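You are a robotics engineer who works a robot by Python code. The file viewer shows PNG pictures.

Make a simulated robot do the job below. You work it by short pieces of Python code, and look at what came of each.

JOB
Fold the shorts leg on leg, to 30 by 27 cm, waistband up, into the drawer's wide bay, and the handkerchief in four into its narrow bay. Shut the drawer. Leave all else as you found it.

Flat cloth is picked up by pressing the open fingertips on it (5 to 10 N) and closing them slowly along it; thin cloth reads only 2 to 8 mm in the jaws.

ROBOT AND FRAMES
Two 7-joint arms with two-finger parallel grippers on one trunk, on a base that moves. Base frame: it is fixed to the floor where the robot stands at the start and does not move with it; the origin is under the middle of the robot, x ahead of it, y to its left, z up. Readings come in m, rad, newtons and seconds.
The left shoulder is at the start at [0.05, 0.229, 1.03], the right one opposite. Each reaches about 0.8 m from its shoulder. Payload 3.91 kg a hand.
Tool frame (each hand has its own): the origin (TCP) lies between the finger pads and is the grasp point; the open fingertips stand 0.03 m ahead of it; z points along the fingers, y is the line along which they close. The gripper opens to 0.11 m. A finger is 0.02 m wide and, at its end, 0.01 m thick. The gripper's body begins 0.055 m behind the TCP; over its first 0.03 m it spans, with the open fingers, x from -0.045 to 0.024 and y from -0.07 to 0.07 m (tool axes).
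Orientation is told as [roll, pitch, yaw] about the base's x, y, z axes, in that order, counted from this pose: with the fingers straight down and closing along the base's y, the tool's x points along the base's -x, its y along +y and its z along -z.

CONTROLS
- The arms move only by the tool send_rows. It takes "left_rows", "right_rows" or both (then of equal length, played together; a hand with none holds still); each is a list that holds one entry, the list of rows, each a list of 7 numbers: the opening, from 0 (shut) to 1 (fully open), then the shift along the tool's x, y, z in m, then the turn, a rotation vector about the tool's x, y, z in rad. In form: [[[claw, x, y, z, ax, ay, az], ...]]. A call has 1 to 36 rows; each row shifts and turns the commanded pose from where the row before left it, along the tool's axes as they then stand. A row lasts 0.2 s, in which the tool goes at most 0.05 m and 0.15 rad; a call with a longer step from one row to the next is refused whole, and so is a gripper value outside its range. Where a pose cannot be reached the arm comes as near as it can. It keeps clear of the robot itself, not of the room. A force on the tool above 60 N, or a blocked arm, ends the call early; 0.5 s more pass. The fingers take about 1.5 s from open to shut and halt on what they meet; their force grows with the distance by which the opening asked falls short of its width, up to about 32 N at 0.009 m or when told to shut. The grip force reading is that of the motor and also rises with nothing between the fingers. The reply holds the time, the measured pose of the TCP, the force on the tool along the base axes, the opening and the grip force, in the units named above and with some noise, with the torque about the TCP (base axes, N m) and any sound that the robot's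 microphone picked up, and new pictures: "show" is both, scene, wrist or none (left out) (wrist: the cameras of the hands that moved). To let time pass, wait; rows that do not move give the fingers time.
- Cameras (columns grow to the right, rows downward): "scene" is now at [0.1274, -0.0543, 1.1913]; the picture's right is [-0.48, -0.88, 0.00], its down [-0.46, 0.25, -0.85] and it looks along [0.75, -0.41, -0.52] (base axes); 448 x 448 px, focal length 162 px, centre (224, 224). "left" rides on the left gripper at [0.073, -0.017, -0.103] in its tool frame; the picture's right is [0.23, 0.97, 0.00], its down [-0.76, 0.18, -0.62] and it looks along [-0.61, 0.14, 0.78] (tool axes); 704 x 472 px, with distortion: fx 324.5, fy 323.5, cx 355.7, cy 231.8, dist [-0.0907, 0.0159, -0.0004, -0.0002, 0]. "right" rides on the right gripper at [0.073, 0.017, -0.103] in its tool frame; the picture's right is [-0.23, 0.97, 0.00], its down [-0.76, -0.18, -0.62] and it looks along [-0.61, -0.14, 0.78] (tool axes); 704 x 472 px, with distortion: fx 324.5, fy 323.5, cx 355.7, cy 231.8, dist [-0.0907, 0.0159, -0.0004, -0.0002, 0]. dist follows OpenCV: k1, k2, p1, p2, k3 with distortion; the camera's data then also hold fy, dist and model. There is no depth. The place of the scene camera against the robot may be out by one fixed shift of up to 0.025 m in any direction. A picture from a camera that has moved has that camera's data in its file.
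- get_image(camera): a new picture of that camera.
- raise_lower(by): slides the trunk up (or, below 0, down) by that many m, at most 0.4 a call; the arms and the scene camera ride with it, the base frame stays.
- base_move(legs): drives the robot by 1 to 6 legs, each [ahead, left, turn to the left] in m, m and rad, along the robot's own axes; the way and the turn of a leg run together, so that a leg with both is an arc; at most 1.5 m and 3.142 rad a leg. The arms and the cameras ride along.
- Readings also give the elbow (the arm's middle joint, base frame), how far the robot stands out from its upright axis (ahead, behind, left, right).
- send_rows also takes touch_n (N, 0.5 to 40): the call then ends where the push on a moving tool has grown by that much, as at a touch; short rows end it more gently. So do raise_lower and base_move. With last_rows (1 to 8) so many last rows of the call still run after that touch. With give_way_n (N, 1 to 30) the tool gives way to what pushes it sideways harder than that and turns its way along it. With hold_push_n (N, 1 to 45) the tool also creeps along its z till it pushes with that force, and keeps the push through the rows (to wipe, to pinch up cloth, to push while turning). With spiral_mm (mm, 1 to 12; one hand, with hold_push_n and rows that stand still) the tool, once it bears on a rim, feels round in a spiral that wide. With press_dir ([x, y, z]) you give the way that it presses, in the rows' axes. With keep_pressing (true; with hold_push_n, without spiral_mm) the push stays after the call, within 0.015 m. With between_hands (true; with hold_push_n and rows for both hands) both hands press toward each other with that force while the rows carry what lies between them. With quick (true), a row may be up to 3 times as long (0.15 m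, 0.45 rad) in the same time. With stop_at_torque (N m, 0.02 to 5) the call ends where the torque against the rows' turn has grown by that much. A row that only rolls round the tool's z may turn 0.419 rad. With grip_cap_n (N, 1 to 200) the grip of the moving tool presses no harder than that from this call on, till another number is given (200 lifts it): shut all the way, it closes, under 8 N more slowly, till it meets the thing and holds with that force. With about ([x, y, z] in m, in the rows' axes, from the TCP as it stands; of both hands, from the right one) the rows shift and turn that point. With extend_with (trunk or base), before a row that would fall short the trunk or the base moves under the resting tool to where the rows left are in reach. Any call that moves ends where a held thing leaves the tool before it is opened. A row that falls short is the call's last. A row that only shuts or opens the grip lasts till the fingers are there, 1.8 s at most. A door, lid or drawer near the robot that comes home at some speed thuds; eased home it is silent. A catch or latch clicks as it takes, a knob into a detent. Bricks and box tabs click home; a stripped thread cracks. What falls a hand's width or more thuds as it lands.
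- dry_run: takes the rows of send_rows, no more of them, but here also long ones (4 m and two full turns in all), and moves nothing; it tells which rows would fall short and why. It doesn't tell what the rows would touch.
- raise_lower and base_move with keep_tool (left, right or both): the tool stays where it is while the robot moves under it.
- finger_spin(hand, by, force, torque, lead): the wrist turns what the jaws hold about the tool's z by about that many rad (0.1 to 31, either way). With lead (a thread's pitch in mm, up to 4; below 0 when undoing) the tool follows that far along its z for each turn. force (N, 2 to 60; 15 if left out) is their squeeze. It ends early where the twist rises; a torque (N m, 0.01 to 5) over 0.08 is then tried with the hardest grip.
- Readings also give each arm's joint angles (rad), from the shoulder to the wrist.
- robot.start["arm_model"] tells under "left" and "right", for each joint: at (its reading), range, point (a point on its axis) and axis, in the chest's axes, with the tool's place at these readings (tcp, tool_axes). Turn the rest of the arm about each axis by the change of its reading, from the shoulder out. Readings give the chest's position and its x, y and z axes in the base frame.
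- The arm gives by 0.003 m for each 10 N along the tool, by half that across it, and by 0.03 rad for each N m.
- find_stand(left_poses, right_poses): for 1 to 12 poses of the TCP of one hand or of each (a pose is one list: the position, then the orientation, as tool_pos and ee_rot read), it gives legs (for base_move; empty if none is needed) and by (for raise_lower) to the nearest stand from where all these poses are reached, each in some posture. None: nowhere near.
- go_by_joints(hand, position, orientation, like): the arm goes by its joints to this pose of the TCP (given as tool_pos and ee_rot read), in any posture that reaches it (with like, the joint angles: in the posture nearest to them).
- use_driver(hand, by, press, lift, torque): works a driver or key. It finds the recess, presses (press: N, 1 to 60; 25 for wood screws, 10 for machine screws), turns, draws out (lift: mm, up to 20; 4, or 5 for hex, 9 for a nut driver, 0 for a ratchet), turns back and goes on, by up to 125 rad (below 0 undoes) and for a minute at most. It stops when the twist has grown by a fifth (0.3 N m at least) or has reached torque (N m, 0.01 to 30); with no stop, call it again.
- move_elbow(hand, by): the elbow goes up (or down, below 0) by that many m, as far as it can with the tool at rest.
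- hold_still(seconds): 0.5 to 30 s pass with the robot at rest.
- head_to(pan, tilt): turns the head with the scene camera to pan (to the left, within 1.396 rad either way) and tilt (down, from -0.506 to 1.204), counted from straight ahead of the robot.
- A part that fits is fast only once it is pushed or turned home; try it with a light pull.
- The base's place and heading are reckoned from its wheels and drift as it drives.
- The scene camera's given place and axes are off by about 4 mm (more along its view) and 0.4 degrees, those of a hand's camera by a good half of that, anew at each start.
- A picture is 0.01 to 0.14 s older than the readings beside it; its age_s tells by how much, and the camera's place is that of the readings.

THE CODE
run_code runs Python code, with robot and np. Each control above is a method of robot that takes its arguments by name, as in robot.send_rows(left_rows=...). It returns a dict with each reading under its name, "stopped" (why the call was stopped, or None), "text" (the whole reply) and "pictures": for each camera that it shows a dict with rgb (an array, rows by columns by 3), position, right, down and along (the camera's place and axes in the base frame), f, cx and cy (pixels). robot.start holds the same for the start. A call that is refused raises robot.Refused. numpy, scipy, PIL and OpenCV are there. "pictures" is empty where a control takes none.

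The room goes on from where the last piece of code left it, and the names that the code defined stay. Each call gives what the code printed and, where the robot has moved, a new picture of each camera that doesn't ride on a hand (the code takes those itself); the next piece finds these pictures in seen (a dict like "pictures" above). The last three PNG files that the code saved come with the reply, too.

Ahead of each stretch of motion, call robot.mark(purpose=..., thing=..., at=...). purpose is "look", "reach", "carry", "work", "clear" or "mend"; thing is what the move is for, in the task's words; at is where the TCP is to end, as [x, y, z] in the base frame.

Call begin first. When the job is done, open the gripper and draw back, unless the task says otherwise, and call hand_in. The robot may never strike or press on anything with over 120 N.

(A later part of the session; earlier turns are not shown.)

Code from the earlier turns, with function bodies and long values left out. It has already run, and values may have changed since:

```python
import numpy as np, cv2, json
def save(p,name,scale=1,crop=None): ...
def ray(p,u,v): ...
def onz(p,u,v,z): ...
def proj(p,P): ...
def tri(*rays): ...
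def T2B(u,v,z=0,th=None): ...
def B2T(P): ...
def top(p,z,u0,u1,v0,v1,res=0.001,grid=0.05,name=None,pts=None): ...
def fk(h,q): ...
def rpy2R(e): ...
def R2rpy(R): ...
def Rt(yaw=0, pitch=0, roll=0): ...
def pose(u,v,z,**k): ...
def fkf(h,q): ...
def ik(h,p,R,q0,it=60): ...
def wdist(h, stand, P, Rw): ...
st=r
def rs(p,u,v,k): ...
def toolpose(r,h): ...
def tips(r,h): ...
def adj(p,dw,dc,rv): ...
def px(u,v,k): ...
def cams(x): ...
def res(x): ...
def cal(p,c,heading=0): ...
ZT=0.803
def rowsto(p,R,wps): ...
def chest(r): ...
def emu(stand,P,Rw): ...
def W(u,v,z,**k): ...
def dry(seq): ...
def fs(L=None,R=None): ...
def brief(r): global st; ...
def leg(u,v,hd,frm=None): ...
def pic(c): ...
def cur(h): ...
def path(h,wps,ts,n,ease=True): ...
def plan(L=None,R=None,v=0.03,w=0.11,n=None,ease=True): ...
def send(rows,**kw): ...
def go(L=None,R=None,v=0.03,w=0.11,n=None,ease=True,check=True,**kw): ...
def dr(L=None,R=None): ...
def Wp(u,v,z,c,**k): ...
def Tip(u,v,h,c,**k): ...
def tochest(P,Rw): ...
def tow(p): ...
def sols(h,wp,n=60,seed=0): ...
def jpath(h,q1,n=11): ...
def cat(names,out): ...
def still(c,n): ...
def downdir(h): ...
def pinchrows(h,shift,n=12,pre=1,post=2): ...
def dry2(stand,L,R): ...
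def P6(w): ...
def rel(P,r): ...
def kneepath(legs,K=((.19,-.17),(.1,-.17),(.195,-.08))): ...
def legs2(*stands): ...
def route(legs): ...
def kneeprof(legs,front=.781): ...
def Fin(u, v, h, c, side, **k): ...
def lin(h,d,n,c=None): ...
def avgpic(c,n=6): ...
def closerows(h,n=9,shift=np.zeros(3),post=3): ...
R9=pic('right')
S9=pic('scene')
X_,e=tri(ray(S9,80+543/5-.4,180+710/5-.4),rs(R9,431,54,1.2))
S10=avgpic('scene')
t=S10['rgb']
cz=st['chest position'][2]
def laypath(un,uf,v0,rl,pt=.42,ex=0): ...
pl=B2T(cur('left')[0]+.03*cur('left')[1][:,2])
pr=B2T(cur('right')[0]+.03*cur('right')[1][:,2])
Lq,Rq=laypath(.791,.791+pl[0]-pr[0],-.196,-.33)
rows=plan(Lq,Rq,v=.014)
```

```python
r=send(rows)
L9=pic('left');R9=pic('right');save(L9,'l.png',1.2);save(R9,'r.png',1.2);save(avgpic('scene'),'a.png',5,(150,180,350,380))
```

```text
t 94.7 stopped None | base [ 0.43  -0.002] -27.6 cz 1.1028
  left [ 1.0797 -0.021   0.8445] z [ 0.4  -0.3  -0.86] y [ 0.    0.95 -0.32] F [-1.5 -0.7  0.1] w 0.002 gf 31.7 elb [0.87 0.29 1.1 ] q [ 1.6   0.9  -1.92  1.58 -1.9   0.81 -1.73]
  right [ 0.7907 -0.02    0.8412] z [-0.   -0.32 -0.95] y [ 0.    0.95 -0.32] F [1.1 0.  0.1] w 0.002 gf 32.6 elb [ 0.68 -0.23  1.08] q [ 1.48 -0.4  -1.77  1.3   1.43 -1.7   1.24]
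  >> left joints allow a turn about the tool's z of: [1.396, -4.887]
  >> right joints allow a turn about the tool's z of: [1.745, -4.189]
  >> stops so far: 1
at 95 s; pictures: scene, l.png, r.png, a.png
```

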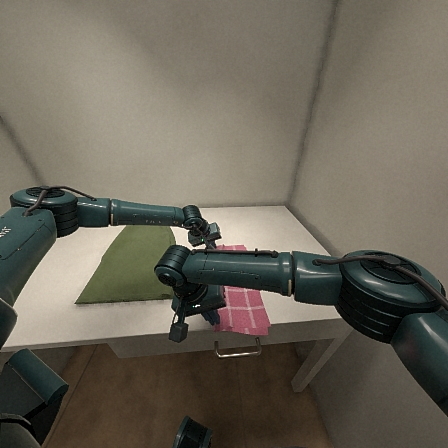

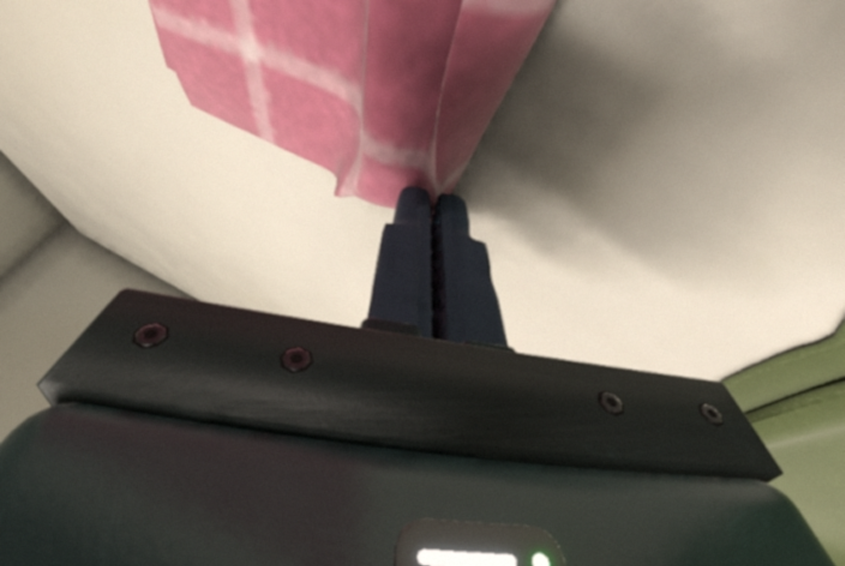

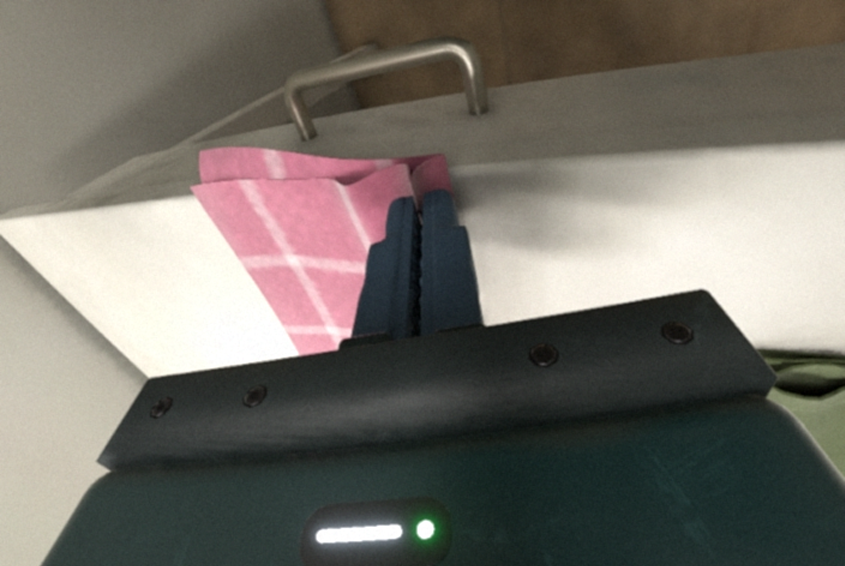

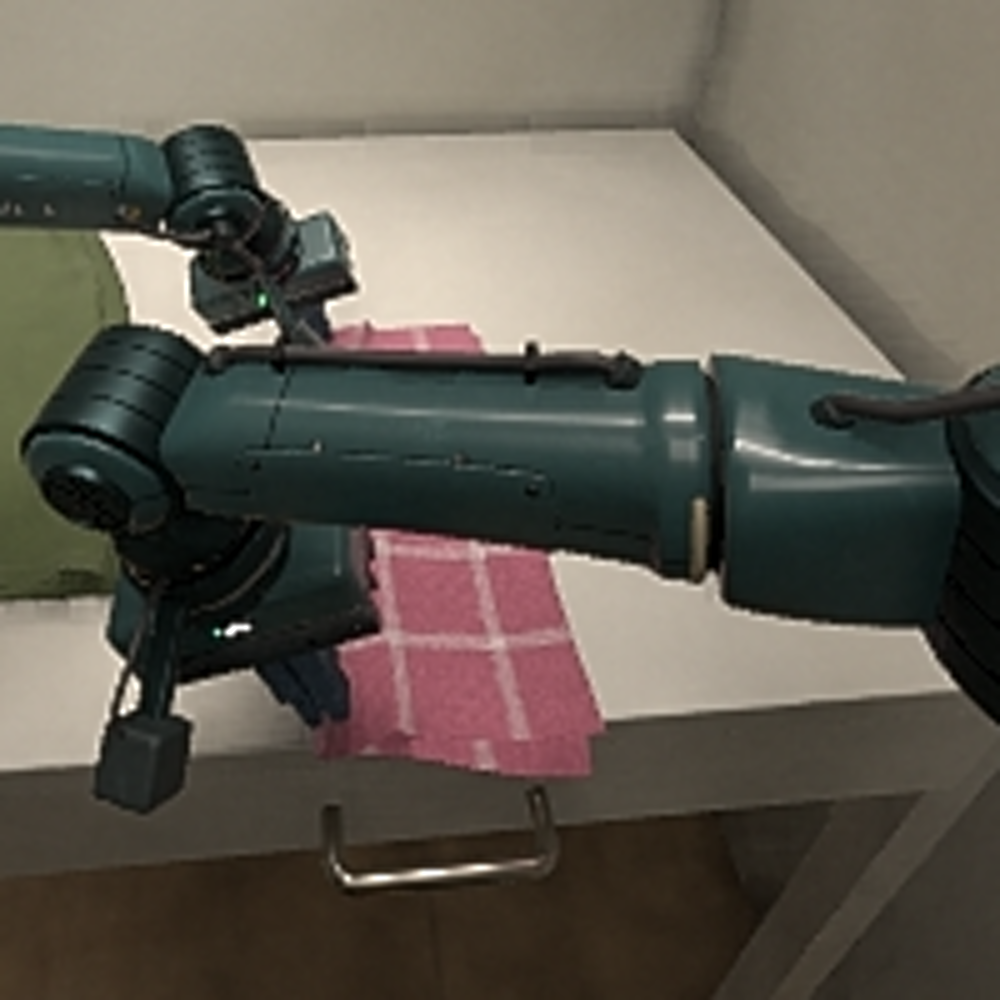

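```python
S11=avgpic('scene');L9=avgpic('left',3);R9=avgpic('right',3)
for nm,a,b in(('bottom near',(590,775),(200,150)),('top near',(606,734),(192,187))):
    X_,e=tri(ray(S11,150+a[0]/5-.4,180+a[1]/5-.4),rs(R9,*b,1.2));print(nm,B2T(X_),e)
top(S11,ZT,0.7,1.2,-0.28,0.05,res=0.0007,grid=.02,name='ts.png');top(L9,ZT,0.7,1.2,-0.28,0.05,res=0.0007,grid=.02,name='tl.png');top(R9,ZT-.002,0.7,1.2,-0.28,0.05,res=0.0007,grid=.02,name='tr.png');cat(['ts.png','tl.png','tr.png'],'t.png')
save(L9,'l.png',3,(80,0,480,240));save(R9,'r.png',3,(100,60,500,320))
```

```text
bottom near [ 0.7574 -0.1536  0.794 ] [0.002014622276290348, 0.002014622276290381]
top near [ 0.7734 -0.1658  0.8018] [0.002755126805254818, 0.0027551268052549084]
at 95 s; pictures: t.png, l.png, r.png
```

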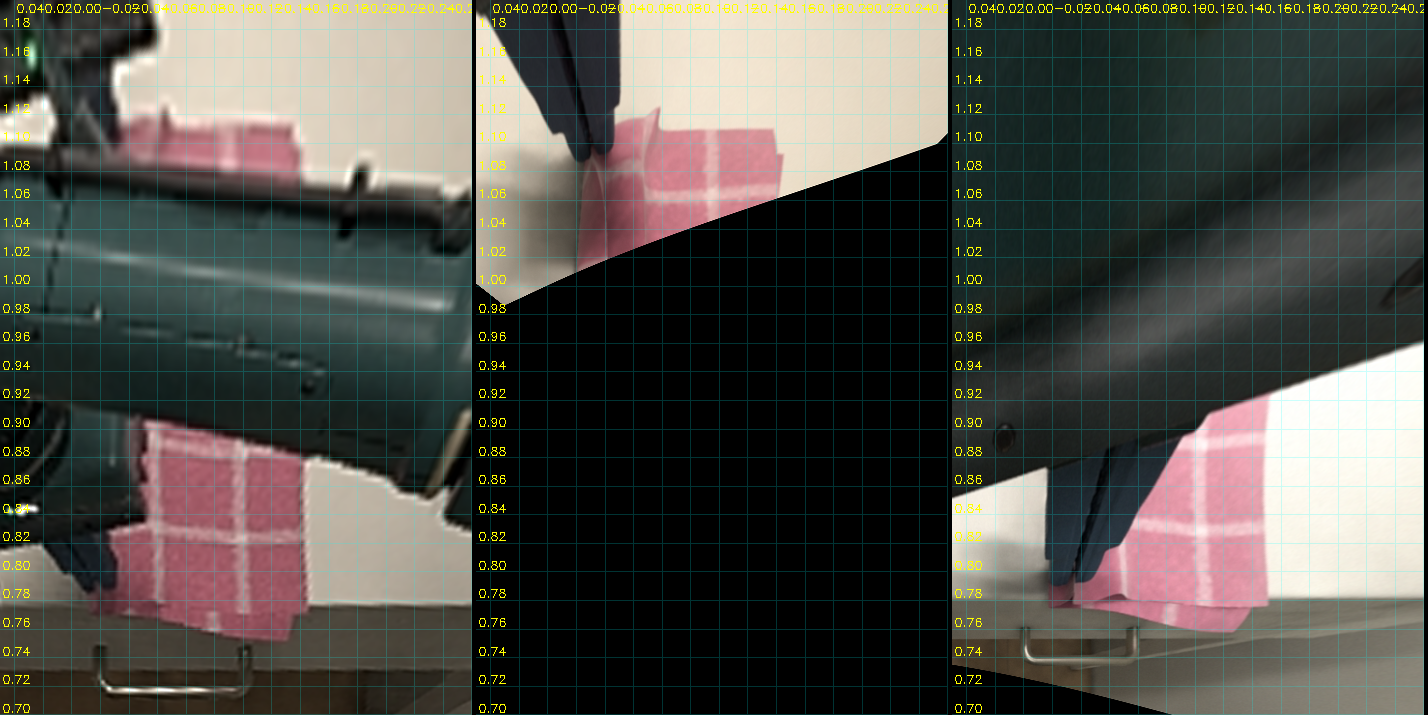

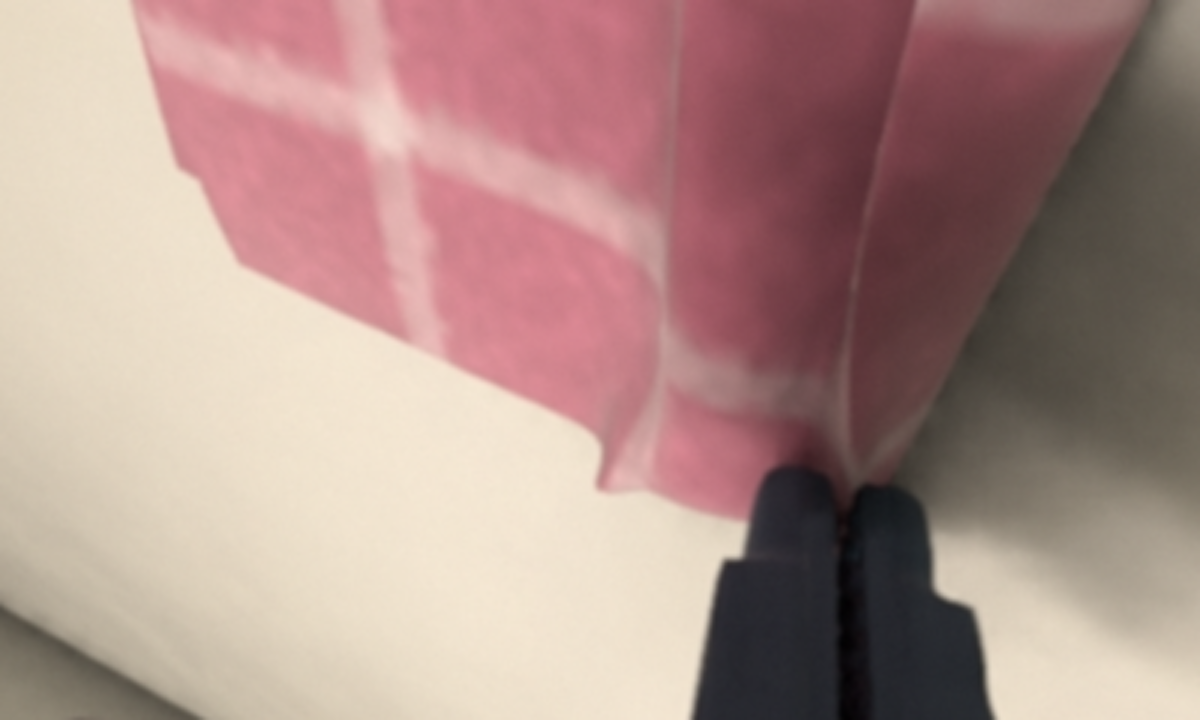

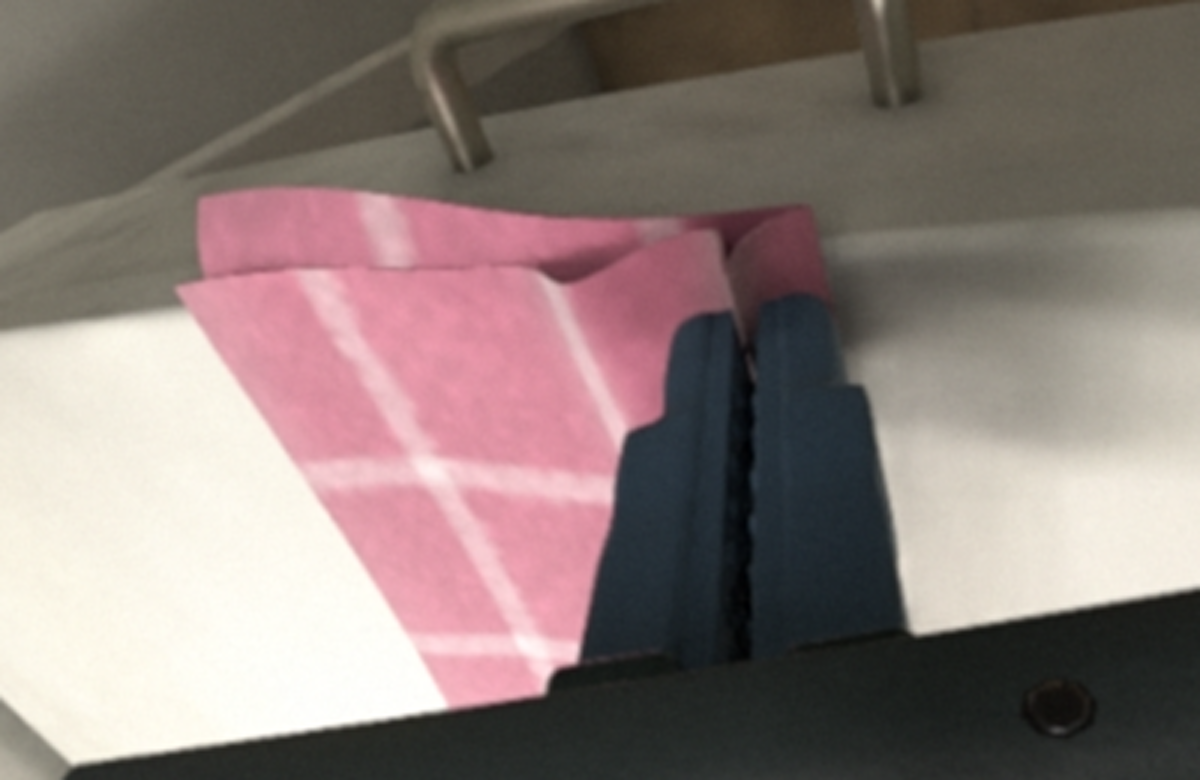

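```python
robot.mark(purpose="clear",thing="handkerchief",at=list(Tip(.76,-.08,.10,.3)[0]))
r=go([Tip(1.092,-.024,.013,.1,pitch=.42,roll=-.33),Tip(1.092,-.023,.015,.25,pitch=.42,roll=-.33)],[Tip(.791,-.029,.006,.1,roll=-.32),Tip(.791,-.029,.008,.25,roll=-.32)],n=5)
r=go([Tip(1.09,-.015,.05,.3,pitch=.4,roll=-.3),Tip(1.04,.06,.14,.45,pitch=.25,roll=-.2)],[Tip(.79,-.028,.045,.3,roll=-.28),Tip(.78,-.09,.11,.45,roll=0)],v=.025)
S11=avgpic('scene');L9=pic('left');R9=pic('right');save(L9,'l.png',1.2);save(R9,'r.png',1.2)
top(S11,ZT,0.7,1.2,-0.28,0.05,res=0.0007,name='ts.png');top(L9,ZT,0.7,1.2,-0.28,0.05,res=0.0007,name='tl.png');top(R9,ZT-.002,0.7,1.2,-0.28,0.05,res=0.0007,name='tr.png');cat(['ts.png','tl.png','tr.png'],'t.png')
```

```text
t 96.3 stopped None | base [ 0.43  -0.002] -27.6 cz 1.1028
  left [ 1.0802 -0.0151  0.8433] z [ 0.41 -0.3  -0.86] y [-0.    0.95 -0.33] F [-0.5 -1.5 -0.2] w 0.0273 gf 0.1 elb [0.87 0.29 1.1 ] q [ 1.6   0.92 -1.92  1.59 -1.92  0.81 -1.73]
  right [ 0.7904 -0.02    0.8393] z [-0.   -0.31 -0.95] y [-0.    0.95 -0.31] F [-0.1 -0.  -0.2] w 0.0281 gf 0.0 elb [ 0.68 -0.23  1.07] q [ 1.48 -0.4  -1.77  1.31  1.43 -1.7   1.24]
  >> left joints allow a turn about the tool's z of: [1.396, -4.887]
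  >> right joints allow a turn about the tool's z of: [1.745, -4.189]
  >> stops so far: 1
t 98.6 stopped None | base [ 0.43  -0.002] -27.6 cz 1.1027
  left [1.0328 0.0655 0.9721] z [ 0.24 -0.19 -0.95] y [-0.    0.98 -0.2 ] F [-0.1 -0.7 -0.1] w 0.0499 gf 0.1 elb [0.83 0.36 1.15] q [ 1.92  1.14 -1.86  1.76 -1.55  1.29 -2.02]
  right [ 0.7795 -0.0898  0.9433] z [ 0.01 -0.   -1.  ] y [-0.  1. -0.] F [-0.1  0.1 -0.3] w 0.0499 gf 0.1 elb [ 0.65 -0.36  1.1 ] q [ 1.57  0.02 -1.47  1.69  1.57 -1.67  1.18]
  >> left joints allow a turn about the tool's z of: [0.873, -4.887]
  >> right joints allow a turn about the tool's z of: [1.745, -4.189]
  >> stops so far: 1
at 99 s; pictures: scene, l.png, r.png, t.png
```

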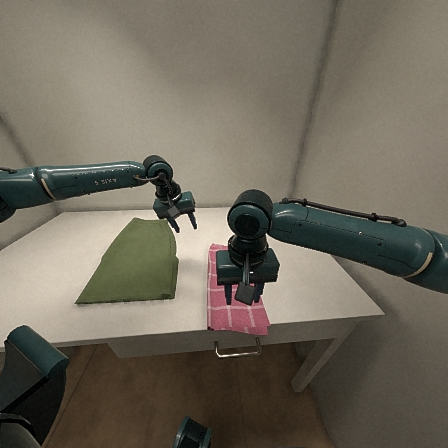

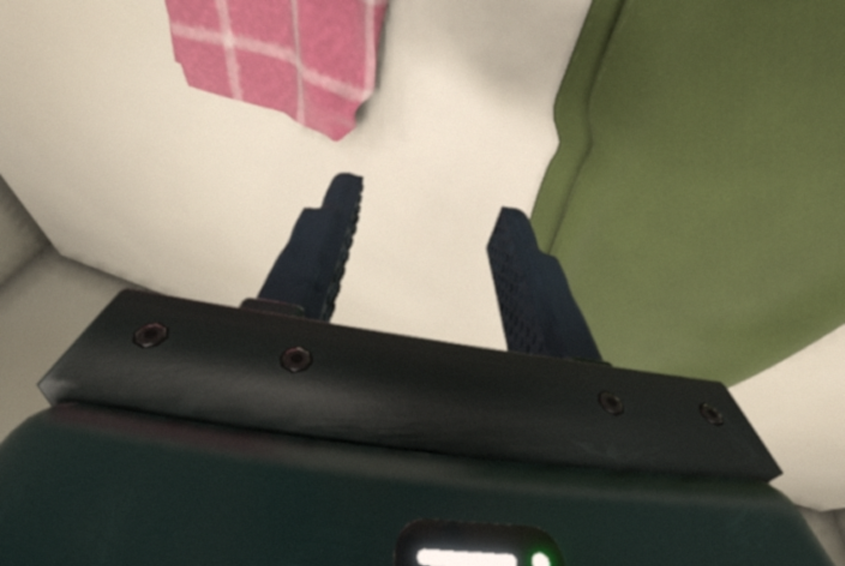

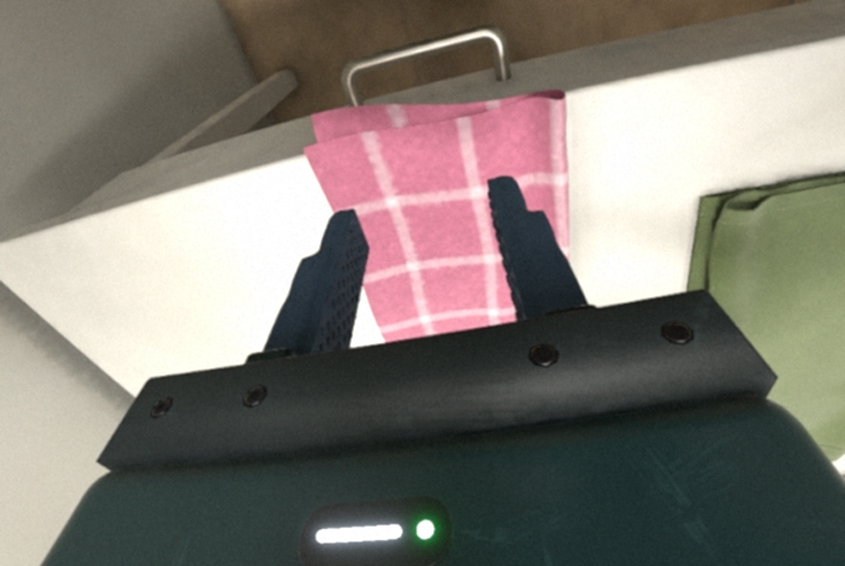

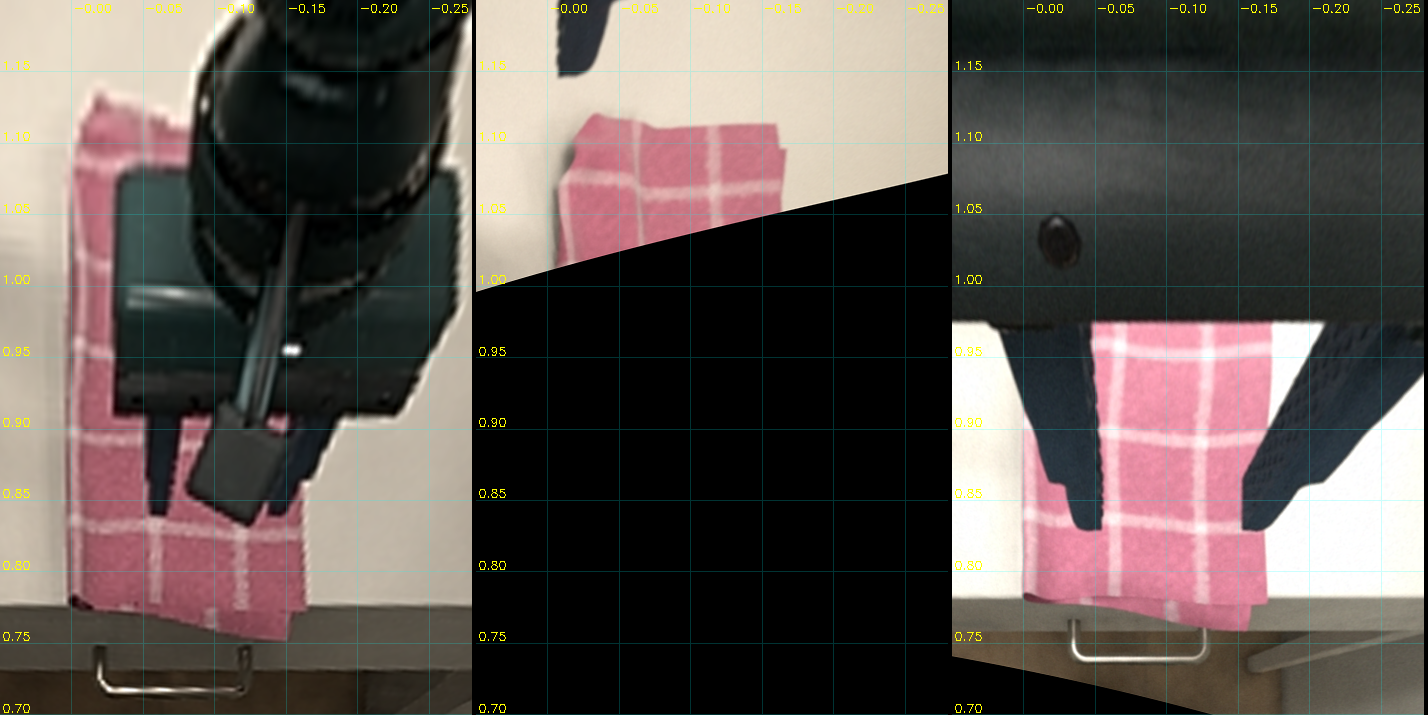

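```python
for nm,a,b in(('L corner',(217.3,356.3),(497,34)),('R corner',(261.5,352.5),(347,70))):
    X_,e=tri(ray(S11,*a),rs(R9,*b,1.2));print(nm,B2T(X_),e)
save(S11,'a.png',12,(195,320,295,375))
cz=st['chest position'][2]
H90=np.pi/2
def Hd(u,c,ph=.95,v=-.092,z=.731,back=0):
    R=Rt(yaw=H90,pitch=ph);return (T2B(u,v,z)-R[:,2]*(.017+back),R,c)
for B in((.14,.22,0,cz),(.12,.15,0,cz),(.12,.25,-10,cz)):
    Lw=Tip(B[0]+.5,B[1]+.1,.15,.5,yaw=H90)
    print(B,dry2(B,[Lw]*4,[Hd(.744,.3,back=.08),Hd(.744,.3),Hd(.55,0),Hd(.365,0)])[:300])
```

```text
L corner [ 0.7563 -0.0214  0.6897] [0.00024523644247848513, 0.00024523644247839845]
R corner [ 0.7535 -0.149   0.6941] [0.00012930630748921094, 0.00012930630748938344]
(0.14, 0.22, 0, 1.1027) every row is in reach
(0.12, 0.15, 0, 1.1027) every row is in reach
(0.12, 0.25, -10, 1.1027) every row is in reach
at 99 s; pictures: scene, a.png
```

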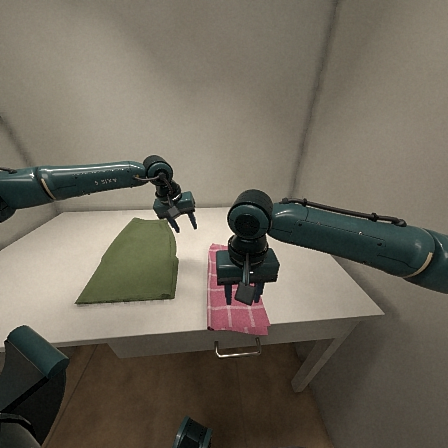

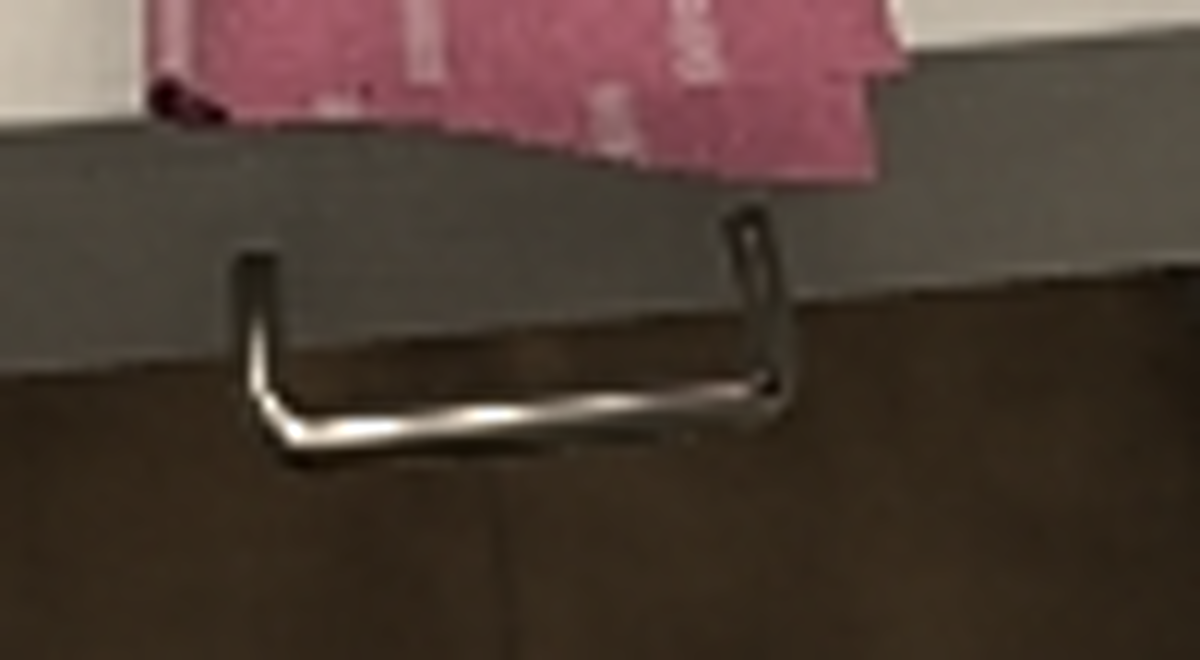

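```python
robot.mark(purpose="reach",thing="drawer handle",at=list(Hd(.744,.3)[0]))
brief(robot.base_move(legs=[leg(.14,.22,0)]))
brief(robot.head_to(pan=-0.2,tilt=0.55))
S12=avgpic('scene');save(S12,'a.png',3)
```

```text
t 101.2 stopped None | base [0.143 0.218] 0.5 cz 1.1026
  left [0.6437 0.561  0.9717] z [ 0.31 -0.05 -0.95] y [-0.46  0.87 -0.2 ] F [ 0.2 -0.6  0. ] w 0.0499 gf 0.0 elb [0.33 0.72 1.15] q [ 1.92  1.14 -1.86  1.77 -1.56  1.29 -2.01]
  right [0.4944 0.3052 0.9434] z [ 0.01  0.   -1.  ] y [-0.47  0.88 -0.  ] F [-0.2  0.1 -0.1] w 0.0499 gf 0.1 elb [0.5  0.01 1.1 ] q [ 1.57  0.02 -1.47  1.69  1.57 -1.67  1.18]
  >> stops so far: 1
t 102.6 stopped None | base [0.142 0.219] 0.5 cz 1.1026
  left [0.6433 0.5612 0.9717] z [ 0.31 -0.05 -0.95] y [-0.46  0.87 -0.2 ] F [ 0.3 -0.4  0.1] w 0.0499 gf 0.0 elb [0.33 0.72 1.15] q [ 1.92  1.14 -1.86  1.77 -1.56  1.29 -2.01]
  right [0.494  0.3055 0.9433] z [ 0.01  0.   -1.  ] y [-0.47  0.88 -0.  ] F [-0.2  0.1 -0.1] w 0.0499 gf 0.1 elb [0.5  0.01 1.1 ] q [ 1.57  0.02 -1.47  1.69  1.57 -1.67  1.18]
  >> stops so far: 1
at 103 s; pictures: scene, a.png
```

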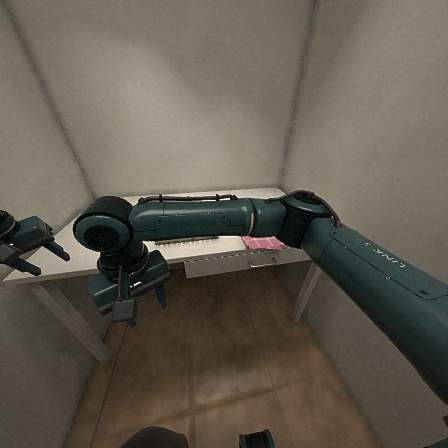

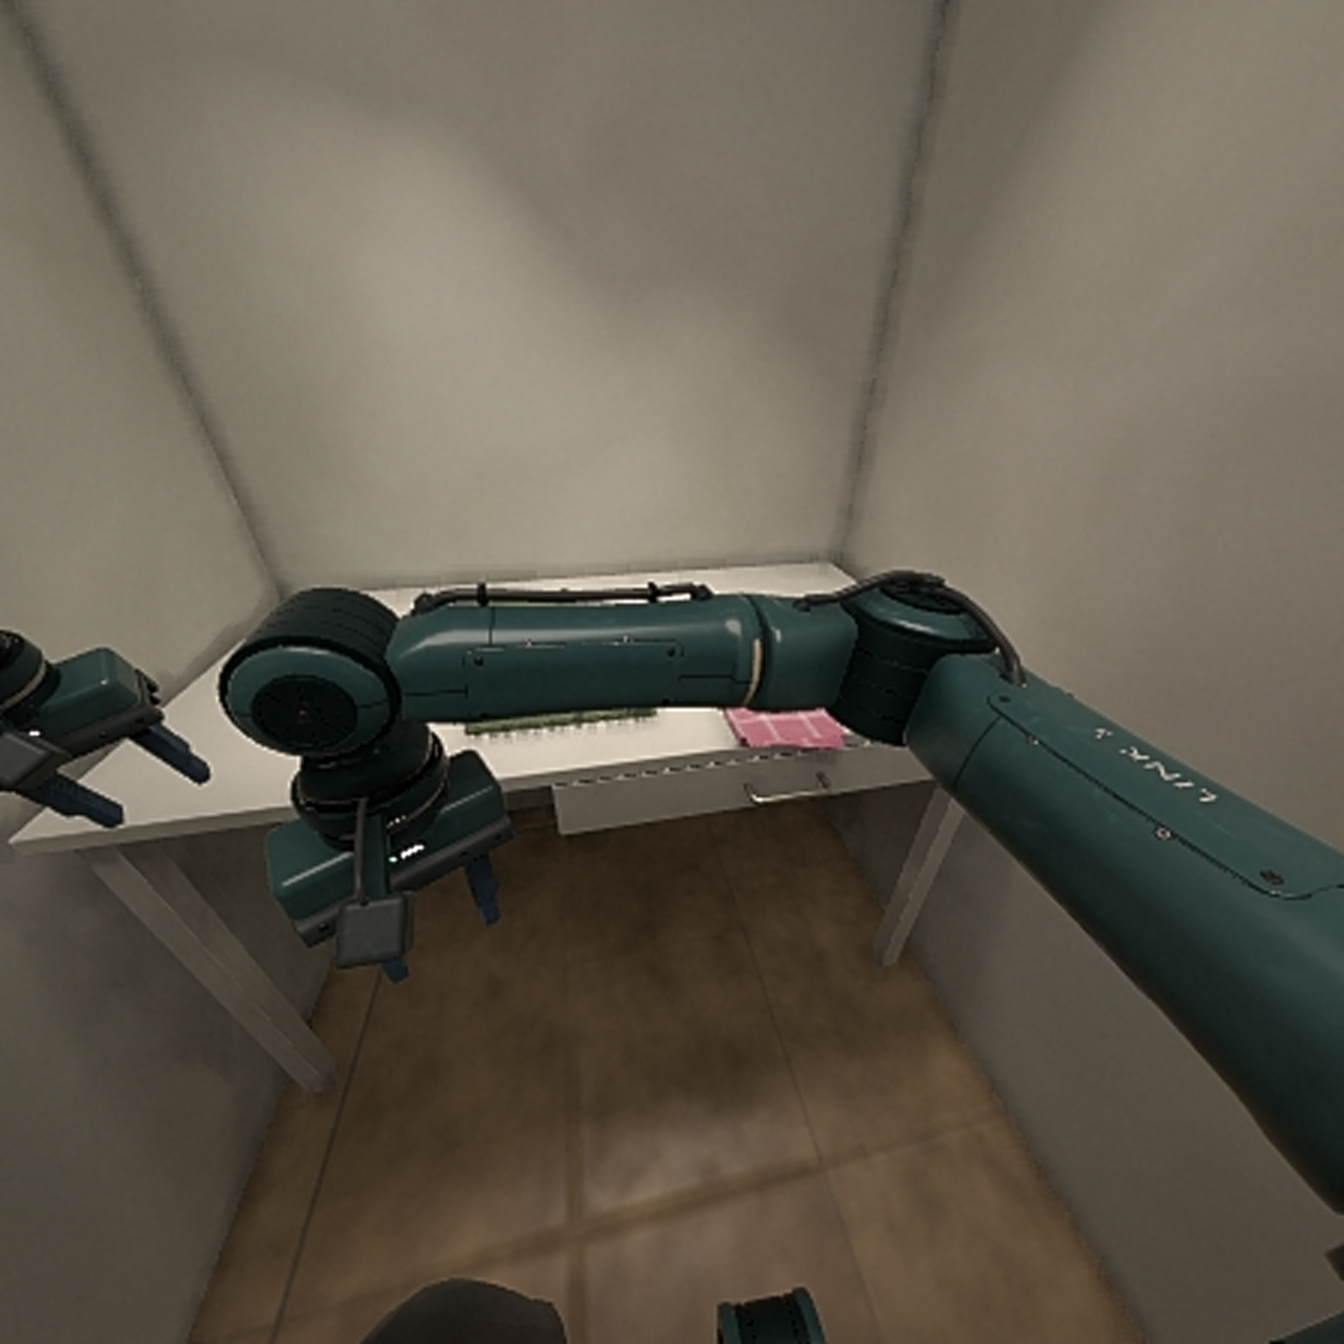

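```python
for nm,a,b in(('L corner',(217.3,356.3),(757,801)),('R corner',(260.5,353),(827,789))):
    X_,e=tri(ray(S11,*a),rs(S12,*b,3));print(nm,B2T(X_),e)
print(B2T(onz(S12,*px(8,841,3),ZT)),B2T(onz(S12,*px(832,563,3),ZT)))
Lw=Tip(.64,.36,.16,.55,yaw=H90,roll=-.2)
r=go([Tip(.645,.5,.15,.5,yaw=1.0,pitch=.12,roll=-.1),Lw],[Tip(.6,.05,.04,.4,yaw=1.15,pitch=.55),Hd(.744,.33,back=.065)],v=.035,w=.12)
R12=pic('right');save(R12,'r.png',1.5);S12b=avgpic('scene');save(S12b,'a.png',6,(180,180,380,330))
```

```text
L corner [ 0.7408 -0.0217  0.7339] [0.00017947796593861088, 0.00017947796593864772]
R corner [ 0.7411 -0.1337  0.7345] [0.004195246253769617, 0.004195246253769541]
[0.7801 0.8584 0.803 ] [ 1.4912 -0.498   0.803 ]
t 105.9 stopped None | base [0.142 0.219] 0.5 cz 1.1024
  left [0.6399 0.3665 0.9923] z [-0.   -0.19 -0.98] y [-1.  0.  0.] F [0.1 0.5 0.6] w 0.0593 gf 0.0 elb [0.43 0.62 1.18] q [ 1.9   0.65 -1.8   1.57 -1.18  1.39 -0.71]
  right [ 0.6771 -0.0919  0.7784] z [ 0.81  0.   -0.58] y [-0.58  0.   -0.81] F [-0.3 -0.2 -0.1] w 0.0378 gf 0.0 elb [ 0.35 -0.28  1.05] q [ 1.31  1.09 -1.97  1.84  0.01 -0.73  0.18]
  >> left joints allow a turn about the tool's z of: [2.269, -4.014]
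  >> right joints allow a turn about the tool's z of: [4.887, -3.491]
  >> stops so far: 1
at 106 s; pictures: scene, r.png, a.png
```

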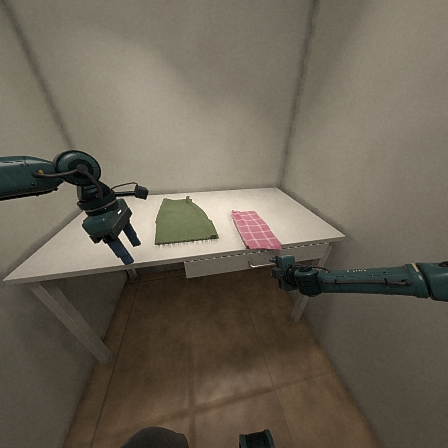

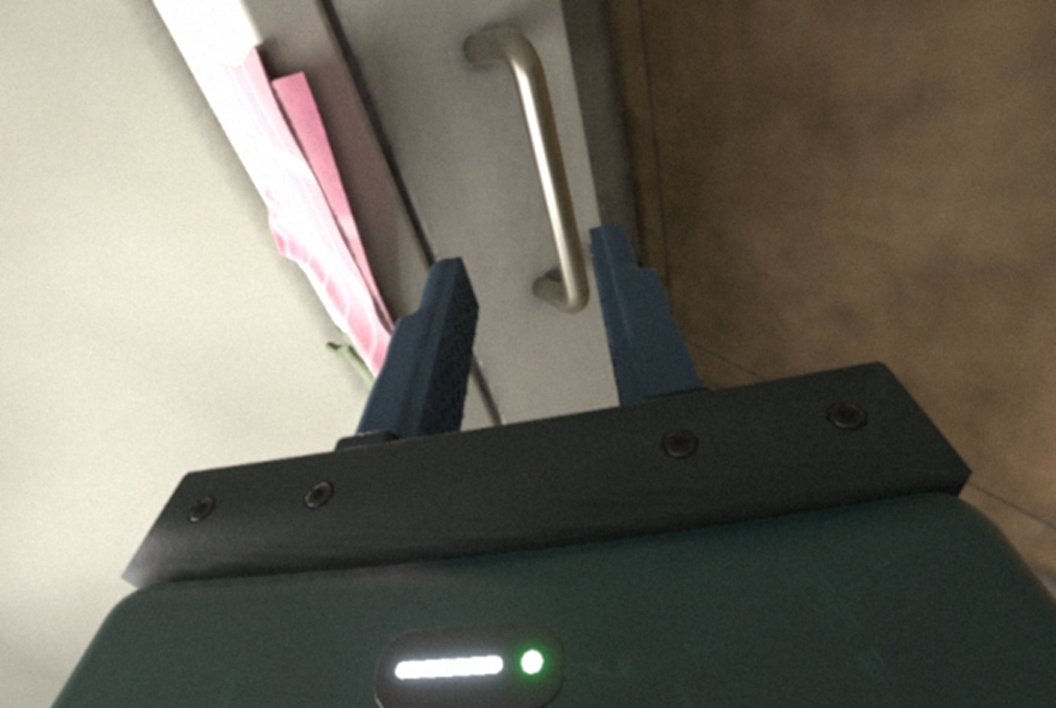

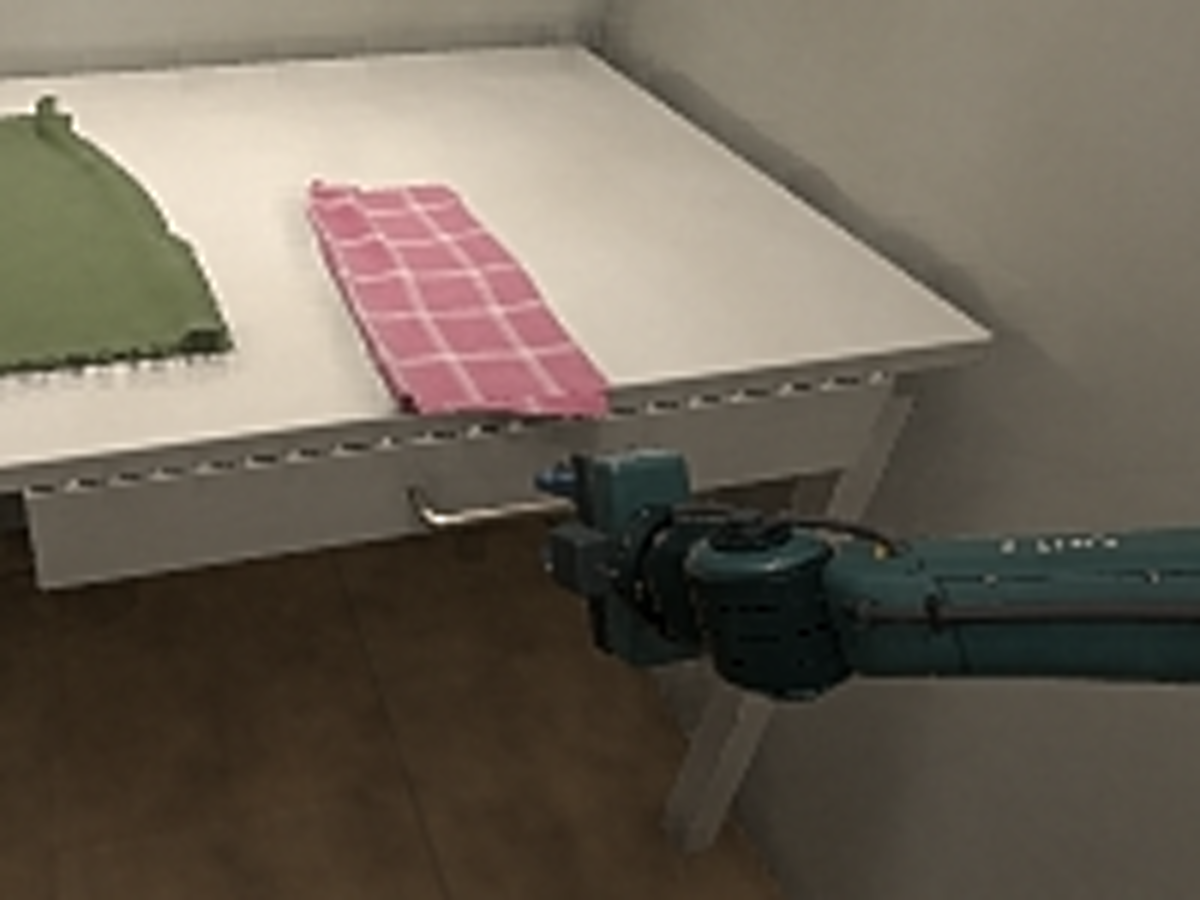

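```python
def plane(p,a,b,k):
    o,d1=rs(p,*a,k);_,d2=rs(p,*b,k);n=np.cross(d1,d2);n/=np.linalg.norm(n);return o,n
def atv(pls,v):
    A=[];b=[]
    for o,n in pls:
        nt=B2T(n);ot=B2T(o);A.append([nt[0],nt[2]]);b.append(nt@ot-nt[1]*v)
    return np.linalg.lstsq(np.array(A),np.array(b),rcond=None)[0]
p12=plane(R12,(528,85),(571,270),1.5);p9=plane(R9,(370,63),(480,37),1.2);p11=plane(S11,(195*12+330,320*12+438),(195*12+740,320*12+400),12)
print(atv([p12,p9],-.09),atv([p12,p11],-.09))
for a in((476,48),(545,288)):
    o,d=rs(R12,*a,1.5);o=B2T(o);d=B2T(d);print('root at u=.786',o+d*(.786-o[0])/d[0])
```

```text
[0.7518 0.7096] [0.7476 0.7123]
root at u=.786 [ 0.786  -0.1447  0.7094]
root at u=.786 [ 0.786  -0.0174  0.7074]
at 106 s; pictures: none, as the robot has not moved
```

```python
for nm,a,uu in(('bottom',(565,10),.786),('bottom2',(613,390),.786),('gap',(325,10),.786),('gap2',(497,415),.786),('tabletop',(245,10),.78)):
    o,d=rs(R12,*a,1.5);o=B2T(o);d=B2T(d);print(nm,o+d*(uu-o[0])/d[0])
p,R=cur('right')
for u_,z_ in((.750,.711),(.741,.734),(.741,.72)):
    print(R.T@(T2B(u_,-.085,z_)-p),proj(R12,T2B(u_,-.085,z_))*1.5)
for nm,a in(('root L',(413,490)),('front BL',(40,590)),('front TL',(27,490)),('front BR',(843,468)),('front TR',(893,375))):
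    o,d=ray(S12b,180+a[0]/6-.4,180+a[1]/6-.4);o=B2T(o);d=B2T(d);print(nm,o+d*(.786-o[0])/d[0])
print(B2T(onz(S12b,180+993/6-.4,180+334/6-.4,ZT)),B2T(onz(S12b,180+300/6-.4,180+428/6-.4,ZT)))
```

```text
bottom [ 0.786  -0.1479  0.6583]
bottom2 [0.786  0.093  0.6739]
gap [ 0.786  -0.1738  0.7653]
gap2 [0.786  0.0459 0.7633]
tabletop [ 0.78   -0.1805  0.7923]
[-0.0066  0.012   0.0986] [[552.0772 190.8698]]
[-0.0067 -0.0014  0.0778] [[521.7546 216.7405]]
[-0.0067  0.01    0.086 ] [[548.2323 202.9   ]]
root L [ 0.786  -0.0214  0.7219]
front BL [0.786  0.2626 0.673 ]
front TL [0.786  0.2595 0.7736]
front BR [ 0.786  -0.4069  0.6766]
front TR [ 0.786  -0.4172  0.7747]
[ 0.7875 -0.4985  0.803 ] [0.7806 0.0696 0.803 ]
at 106 s; pictures: none, as the robot has not moved
```

```python
r=go(None,[Hd(.746,.35,z=.717,v=-.083,back=.016)],v=.015)
R13=pic('right');save(R13,'r.png',1.5)
```

```text
t 107.4 stopped None | base [0.142 0.219] 0.5 cz 1.1022
  left [0.6399 0.3664 0.992 ] z [-0.   -0.2  -0.98] y [-1.    0.01 -0.  ] F [-0.1 -0.   0.5] w 0.0593 gf 0.0 elb [0.43 0.62 1.18] q [ 1.9   0.65 -1.8   1.57 -1.18  1.39 -0.71]
  right [ 0.7186 -0.0831  0.7366] z [ 0.82  0.   -0.58] y [-0.58  0.   -0.82] F [-0.5 -0.1  0.1] w 0.0378 gf 0.0 elb [ 0.39 -0.24  1.03] q [ 1.24  0.92 -1.97  1.59 -0.05 -0.65  0.28]
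  >> right joints allow a turn about the tool's z of: [5.061, -3.84]
  >> stops so far: 1
at 107 s; pictures: scene, r.png
```

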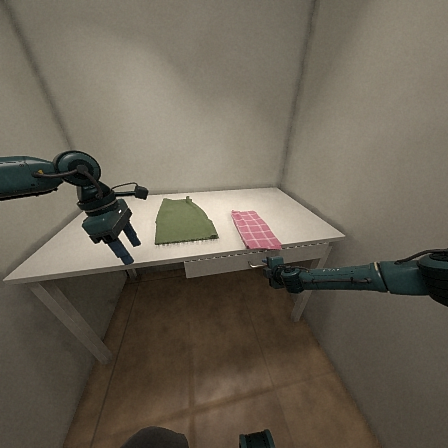

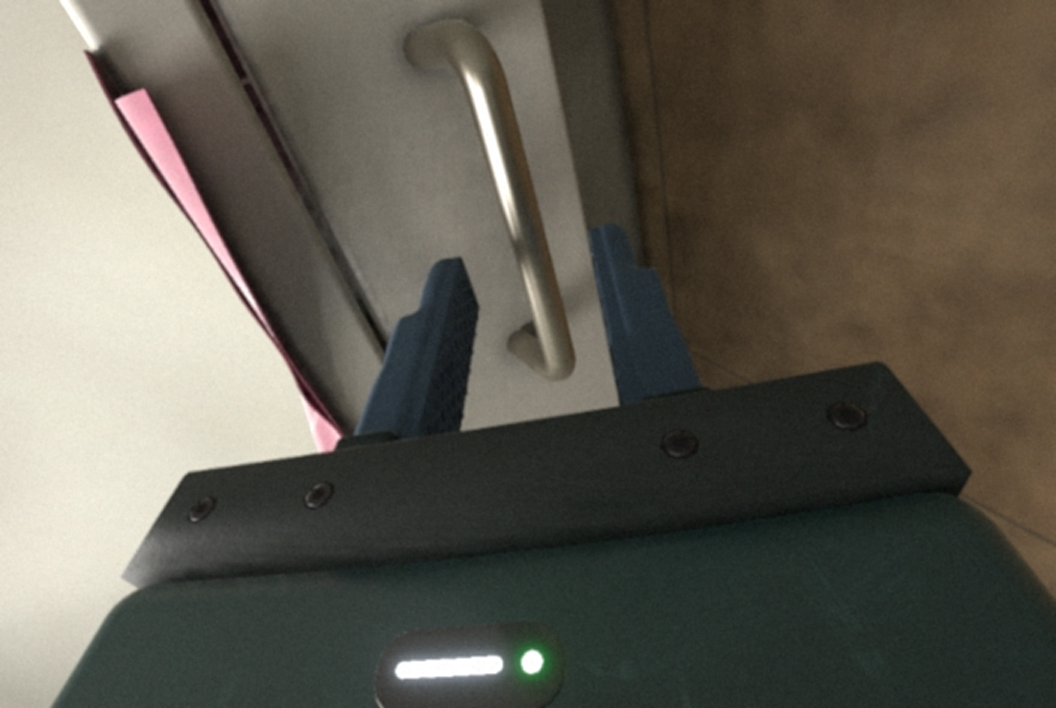

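```python
for a,b in(((476,48),(422,48)),((545,288),(522,345))):
    X_,e=tri(rs(R12,*a,1.5),rs(R13,*b,1.5));print(B2T(X_),e)
p13=plane(R13,(485,95),(553,335),1.5)
uz=atv([p12,p13],-.083);print(uz,atv([p13,p9],-.083),atv([p13,p11],-.083))
p,R=cur('right');print(R.T@(T2B(uz[0],-.083,uz[1])-p))
print(proj(R13,tips(st,'right'))*1.5)
```

```text
[ 0.7807 -0.1453  0.7123] [9.796720499295758e-05, 9.796720499302474e-05]
[ 0.774  -0.0258  0.7141] [0.00017293433500178808, 0.00017293433500168058]
[0.7488 0.7115] [0.7519 0.7099] [0.7477 0.712 ]
[0.     0.0031 0.0392]
[[590.2641 242.1573]
 [447.6373 272.9544]]
at 107 s; pictures: none, as the robot has not moved
```

```python
rows=[[.3,0,0,.006,0,0,0],[.26,0,0,.006,0,0,0],[.24,0,0,.006,0,0,0]]
r=send({'right_rows':[rows]},touch_n=6)
r=send({'right_rows':still(0,2)})
save(pic('right'),'r.png',1.5)
```

```text
t 108.6 stopped None | base [0.142 0.219] 0.5 cz 1.1023
  left [0.6399 0.3664 0.9922] z [-0.   -0.2  -0.98] y [-1.    0.01 -0.  ] F [-0.1  0.2  0.5] w 0.0593 gf 0.0 elb [0.43 0.62 1.18] q [ 1.9   0.65 -1.8   1.57 -1.18  1.39 -0.71]
  right [ 0.7341 -0.0823  0.7257] z [ 0.82  0.   -0.58] y [-0.58  0.   -0.82] F [-0.1  0.1 -0.1] w 0.0254 gf 0.0 elb [ 0.4  -0.23  1.02] q [ 1.22  0.86 -1.96  1.5  -0.05 -0.61  0.29]
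  >> right joints allow a turn about the tool's z of: [5.061, -3.84]
  >> stops so far: 1
t 109.4 stopped None | base [0.142 0.219] 0.5 cz 1.1023
  left [0.6399 0.3664 0.9921] z [-0.   -0.2  -0.98] y [-1.    0.01 -0.  ] F [-0.1 -0.   0.5] w 0.0593 gf 0.0 elb [0.43 0.62 1.18] q [ 1.9   0.65 -1.8   1.57 -1.18  1.39 -0.71]
  right [ 0.734  -0.0833  0.7258] z [ 0.82  0.   -0.58] y [-0.58 -0.01 -0.82] F [-0.1  0.2  0.3] w 0.0117 gf 31.9 elb [ 0.4  -0.23  1.02] q [ 1.22  0.87 -1.96  1.5  -0.05 -0.61  0.29]
  >> right joints allow a turn about the tool's z of: [5.061, -3.84]
  >> stops so far: 1
at 109 s; pictures: scene, r.png
```

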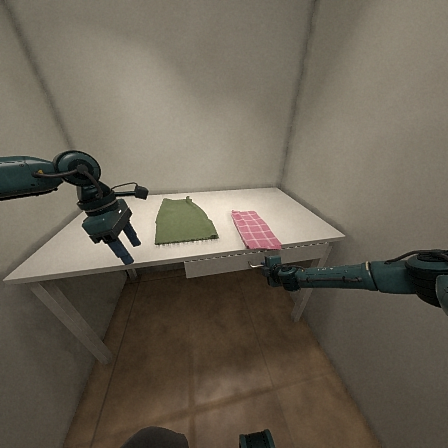

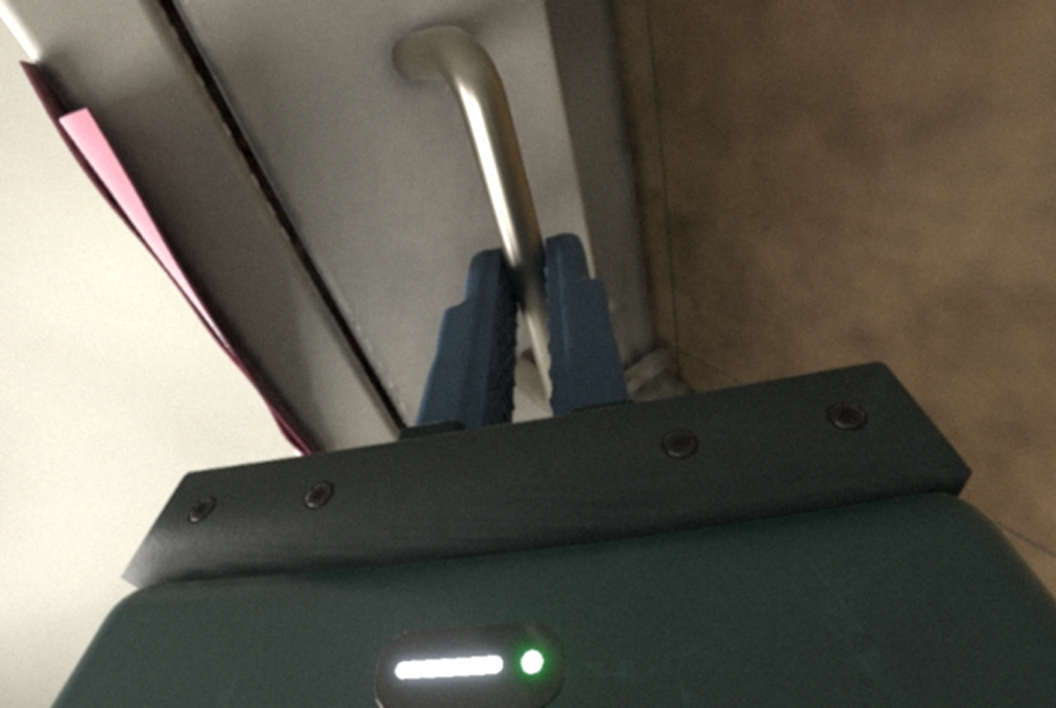

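```python
p,R=cur('right');Hp0=p.copy();HR=R.copy()
dirn=T2B(-1,-.005)
robot.mark(purpose="work",thing="pull the drawer open",at=list(p+dirn*.37))
r=go(None,[(p+dirn*.24,R,0)],v=.018)
S14=avgpic('scene');save(S14,'a.png',5,(150,180,420,400));save(pic('left'),'l.png',1.2)
```

```text
t 112.6 stopped None | base [0.142 0.219] 0.5 cz 1.1023
  left [0.64   0.366  0.9921] z [-0.   -0.2  -0.98] y [-1.    0.01 -0.  ] F [-0.1 -0.1 -0.2] w 0.0593 gf 0.0 elb [0.43 0.62 1.18] q [ 1.9   0.65 -1.8   1.57 -1.18  1.39 -0.71]
  right [ 0.4948 -0.0856  0.7275] z [ 0.82 -0.01 -0.58] y [-0.58 -0.01 -0.82] F [ 2.2 -7.4  2. ] w 0.0117 gf 32.4 elb [ 0.27 -0.3   1.03] q [ 0.91  1.29 -2.03  2.2  -0.56 -1.05  0.45]
  >> right joints allow a turn about the tool's z of: [2.618, -3.665]
  >> stops so far: 1
at 113 s; pictures: scene, a.png, l.png
```

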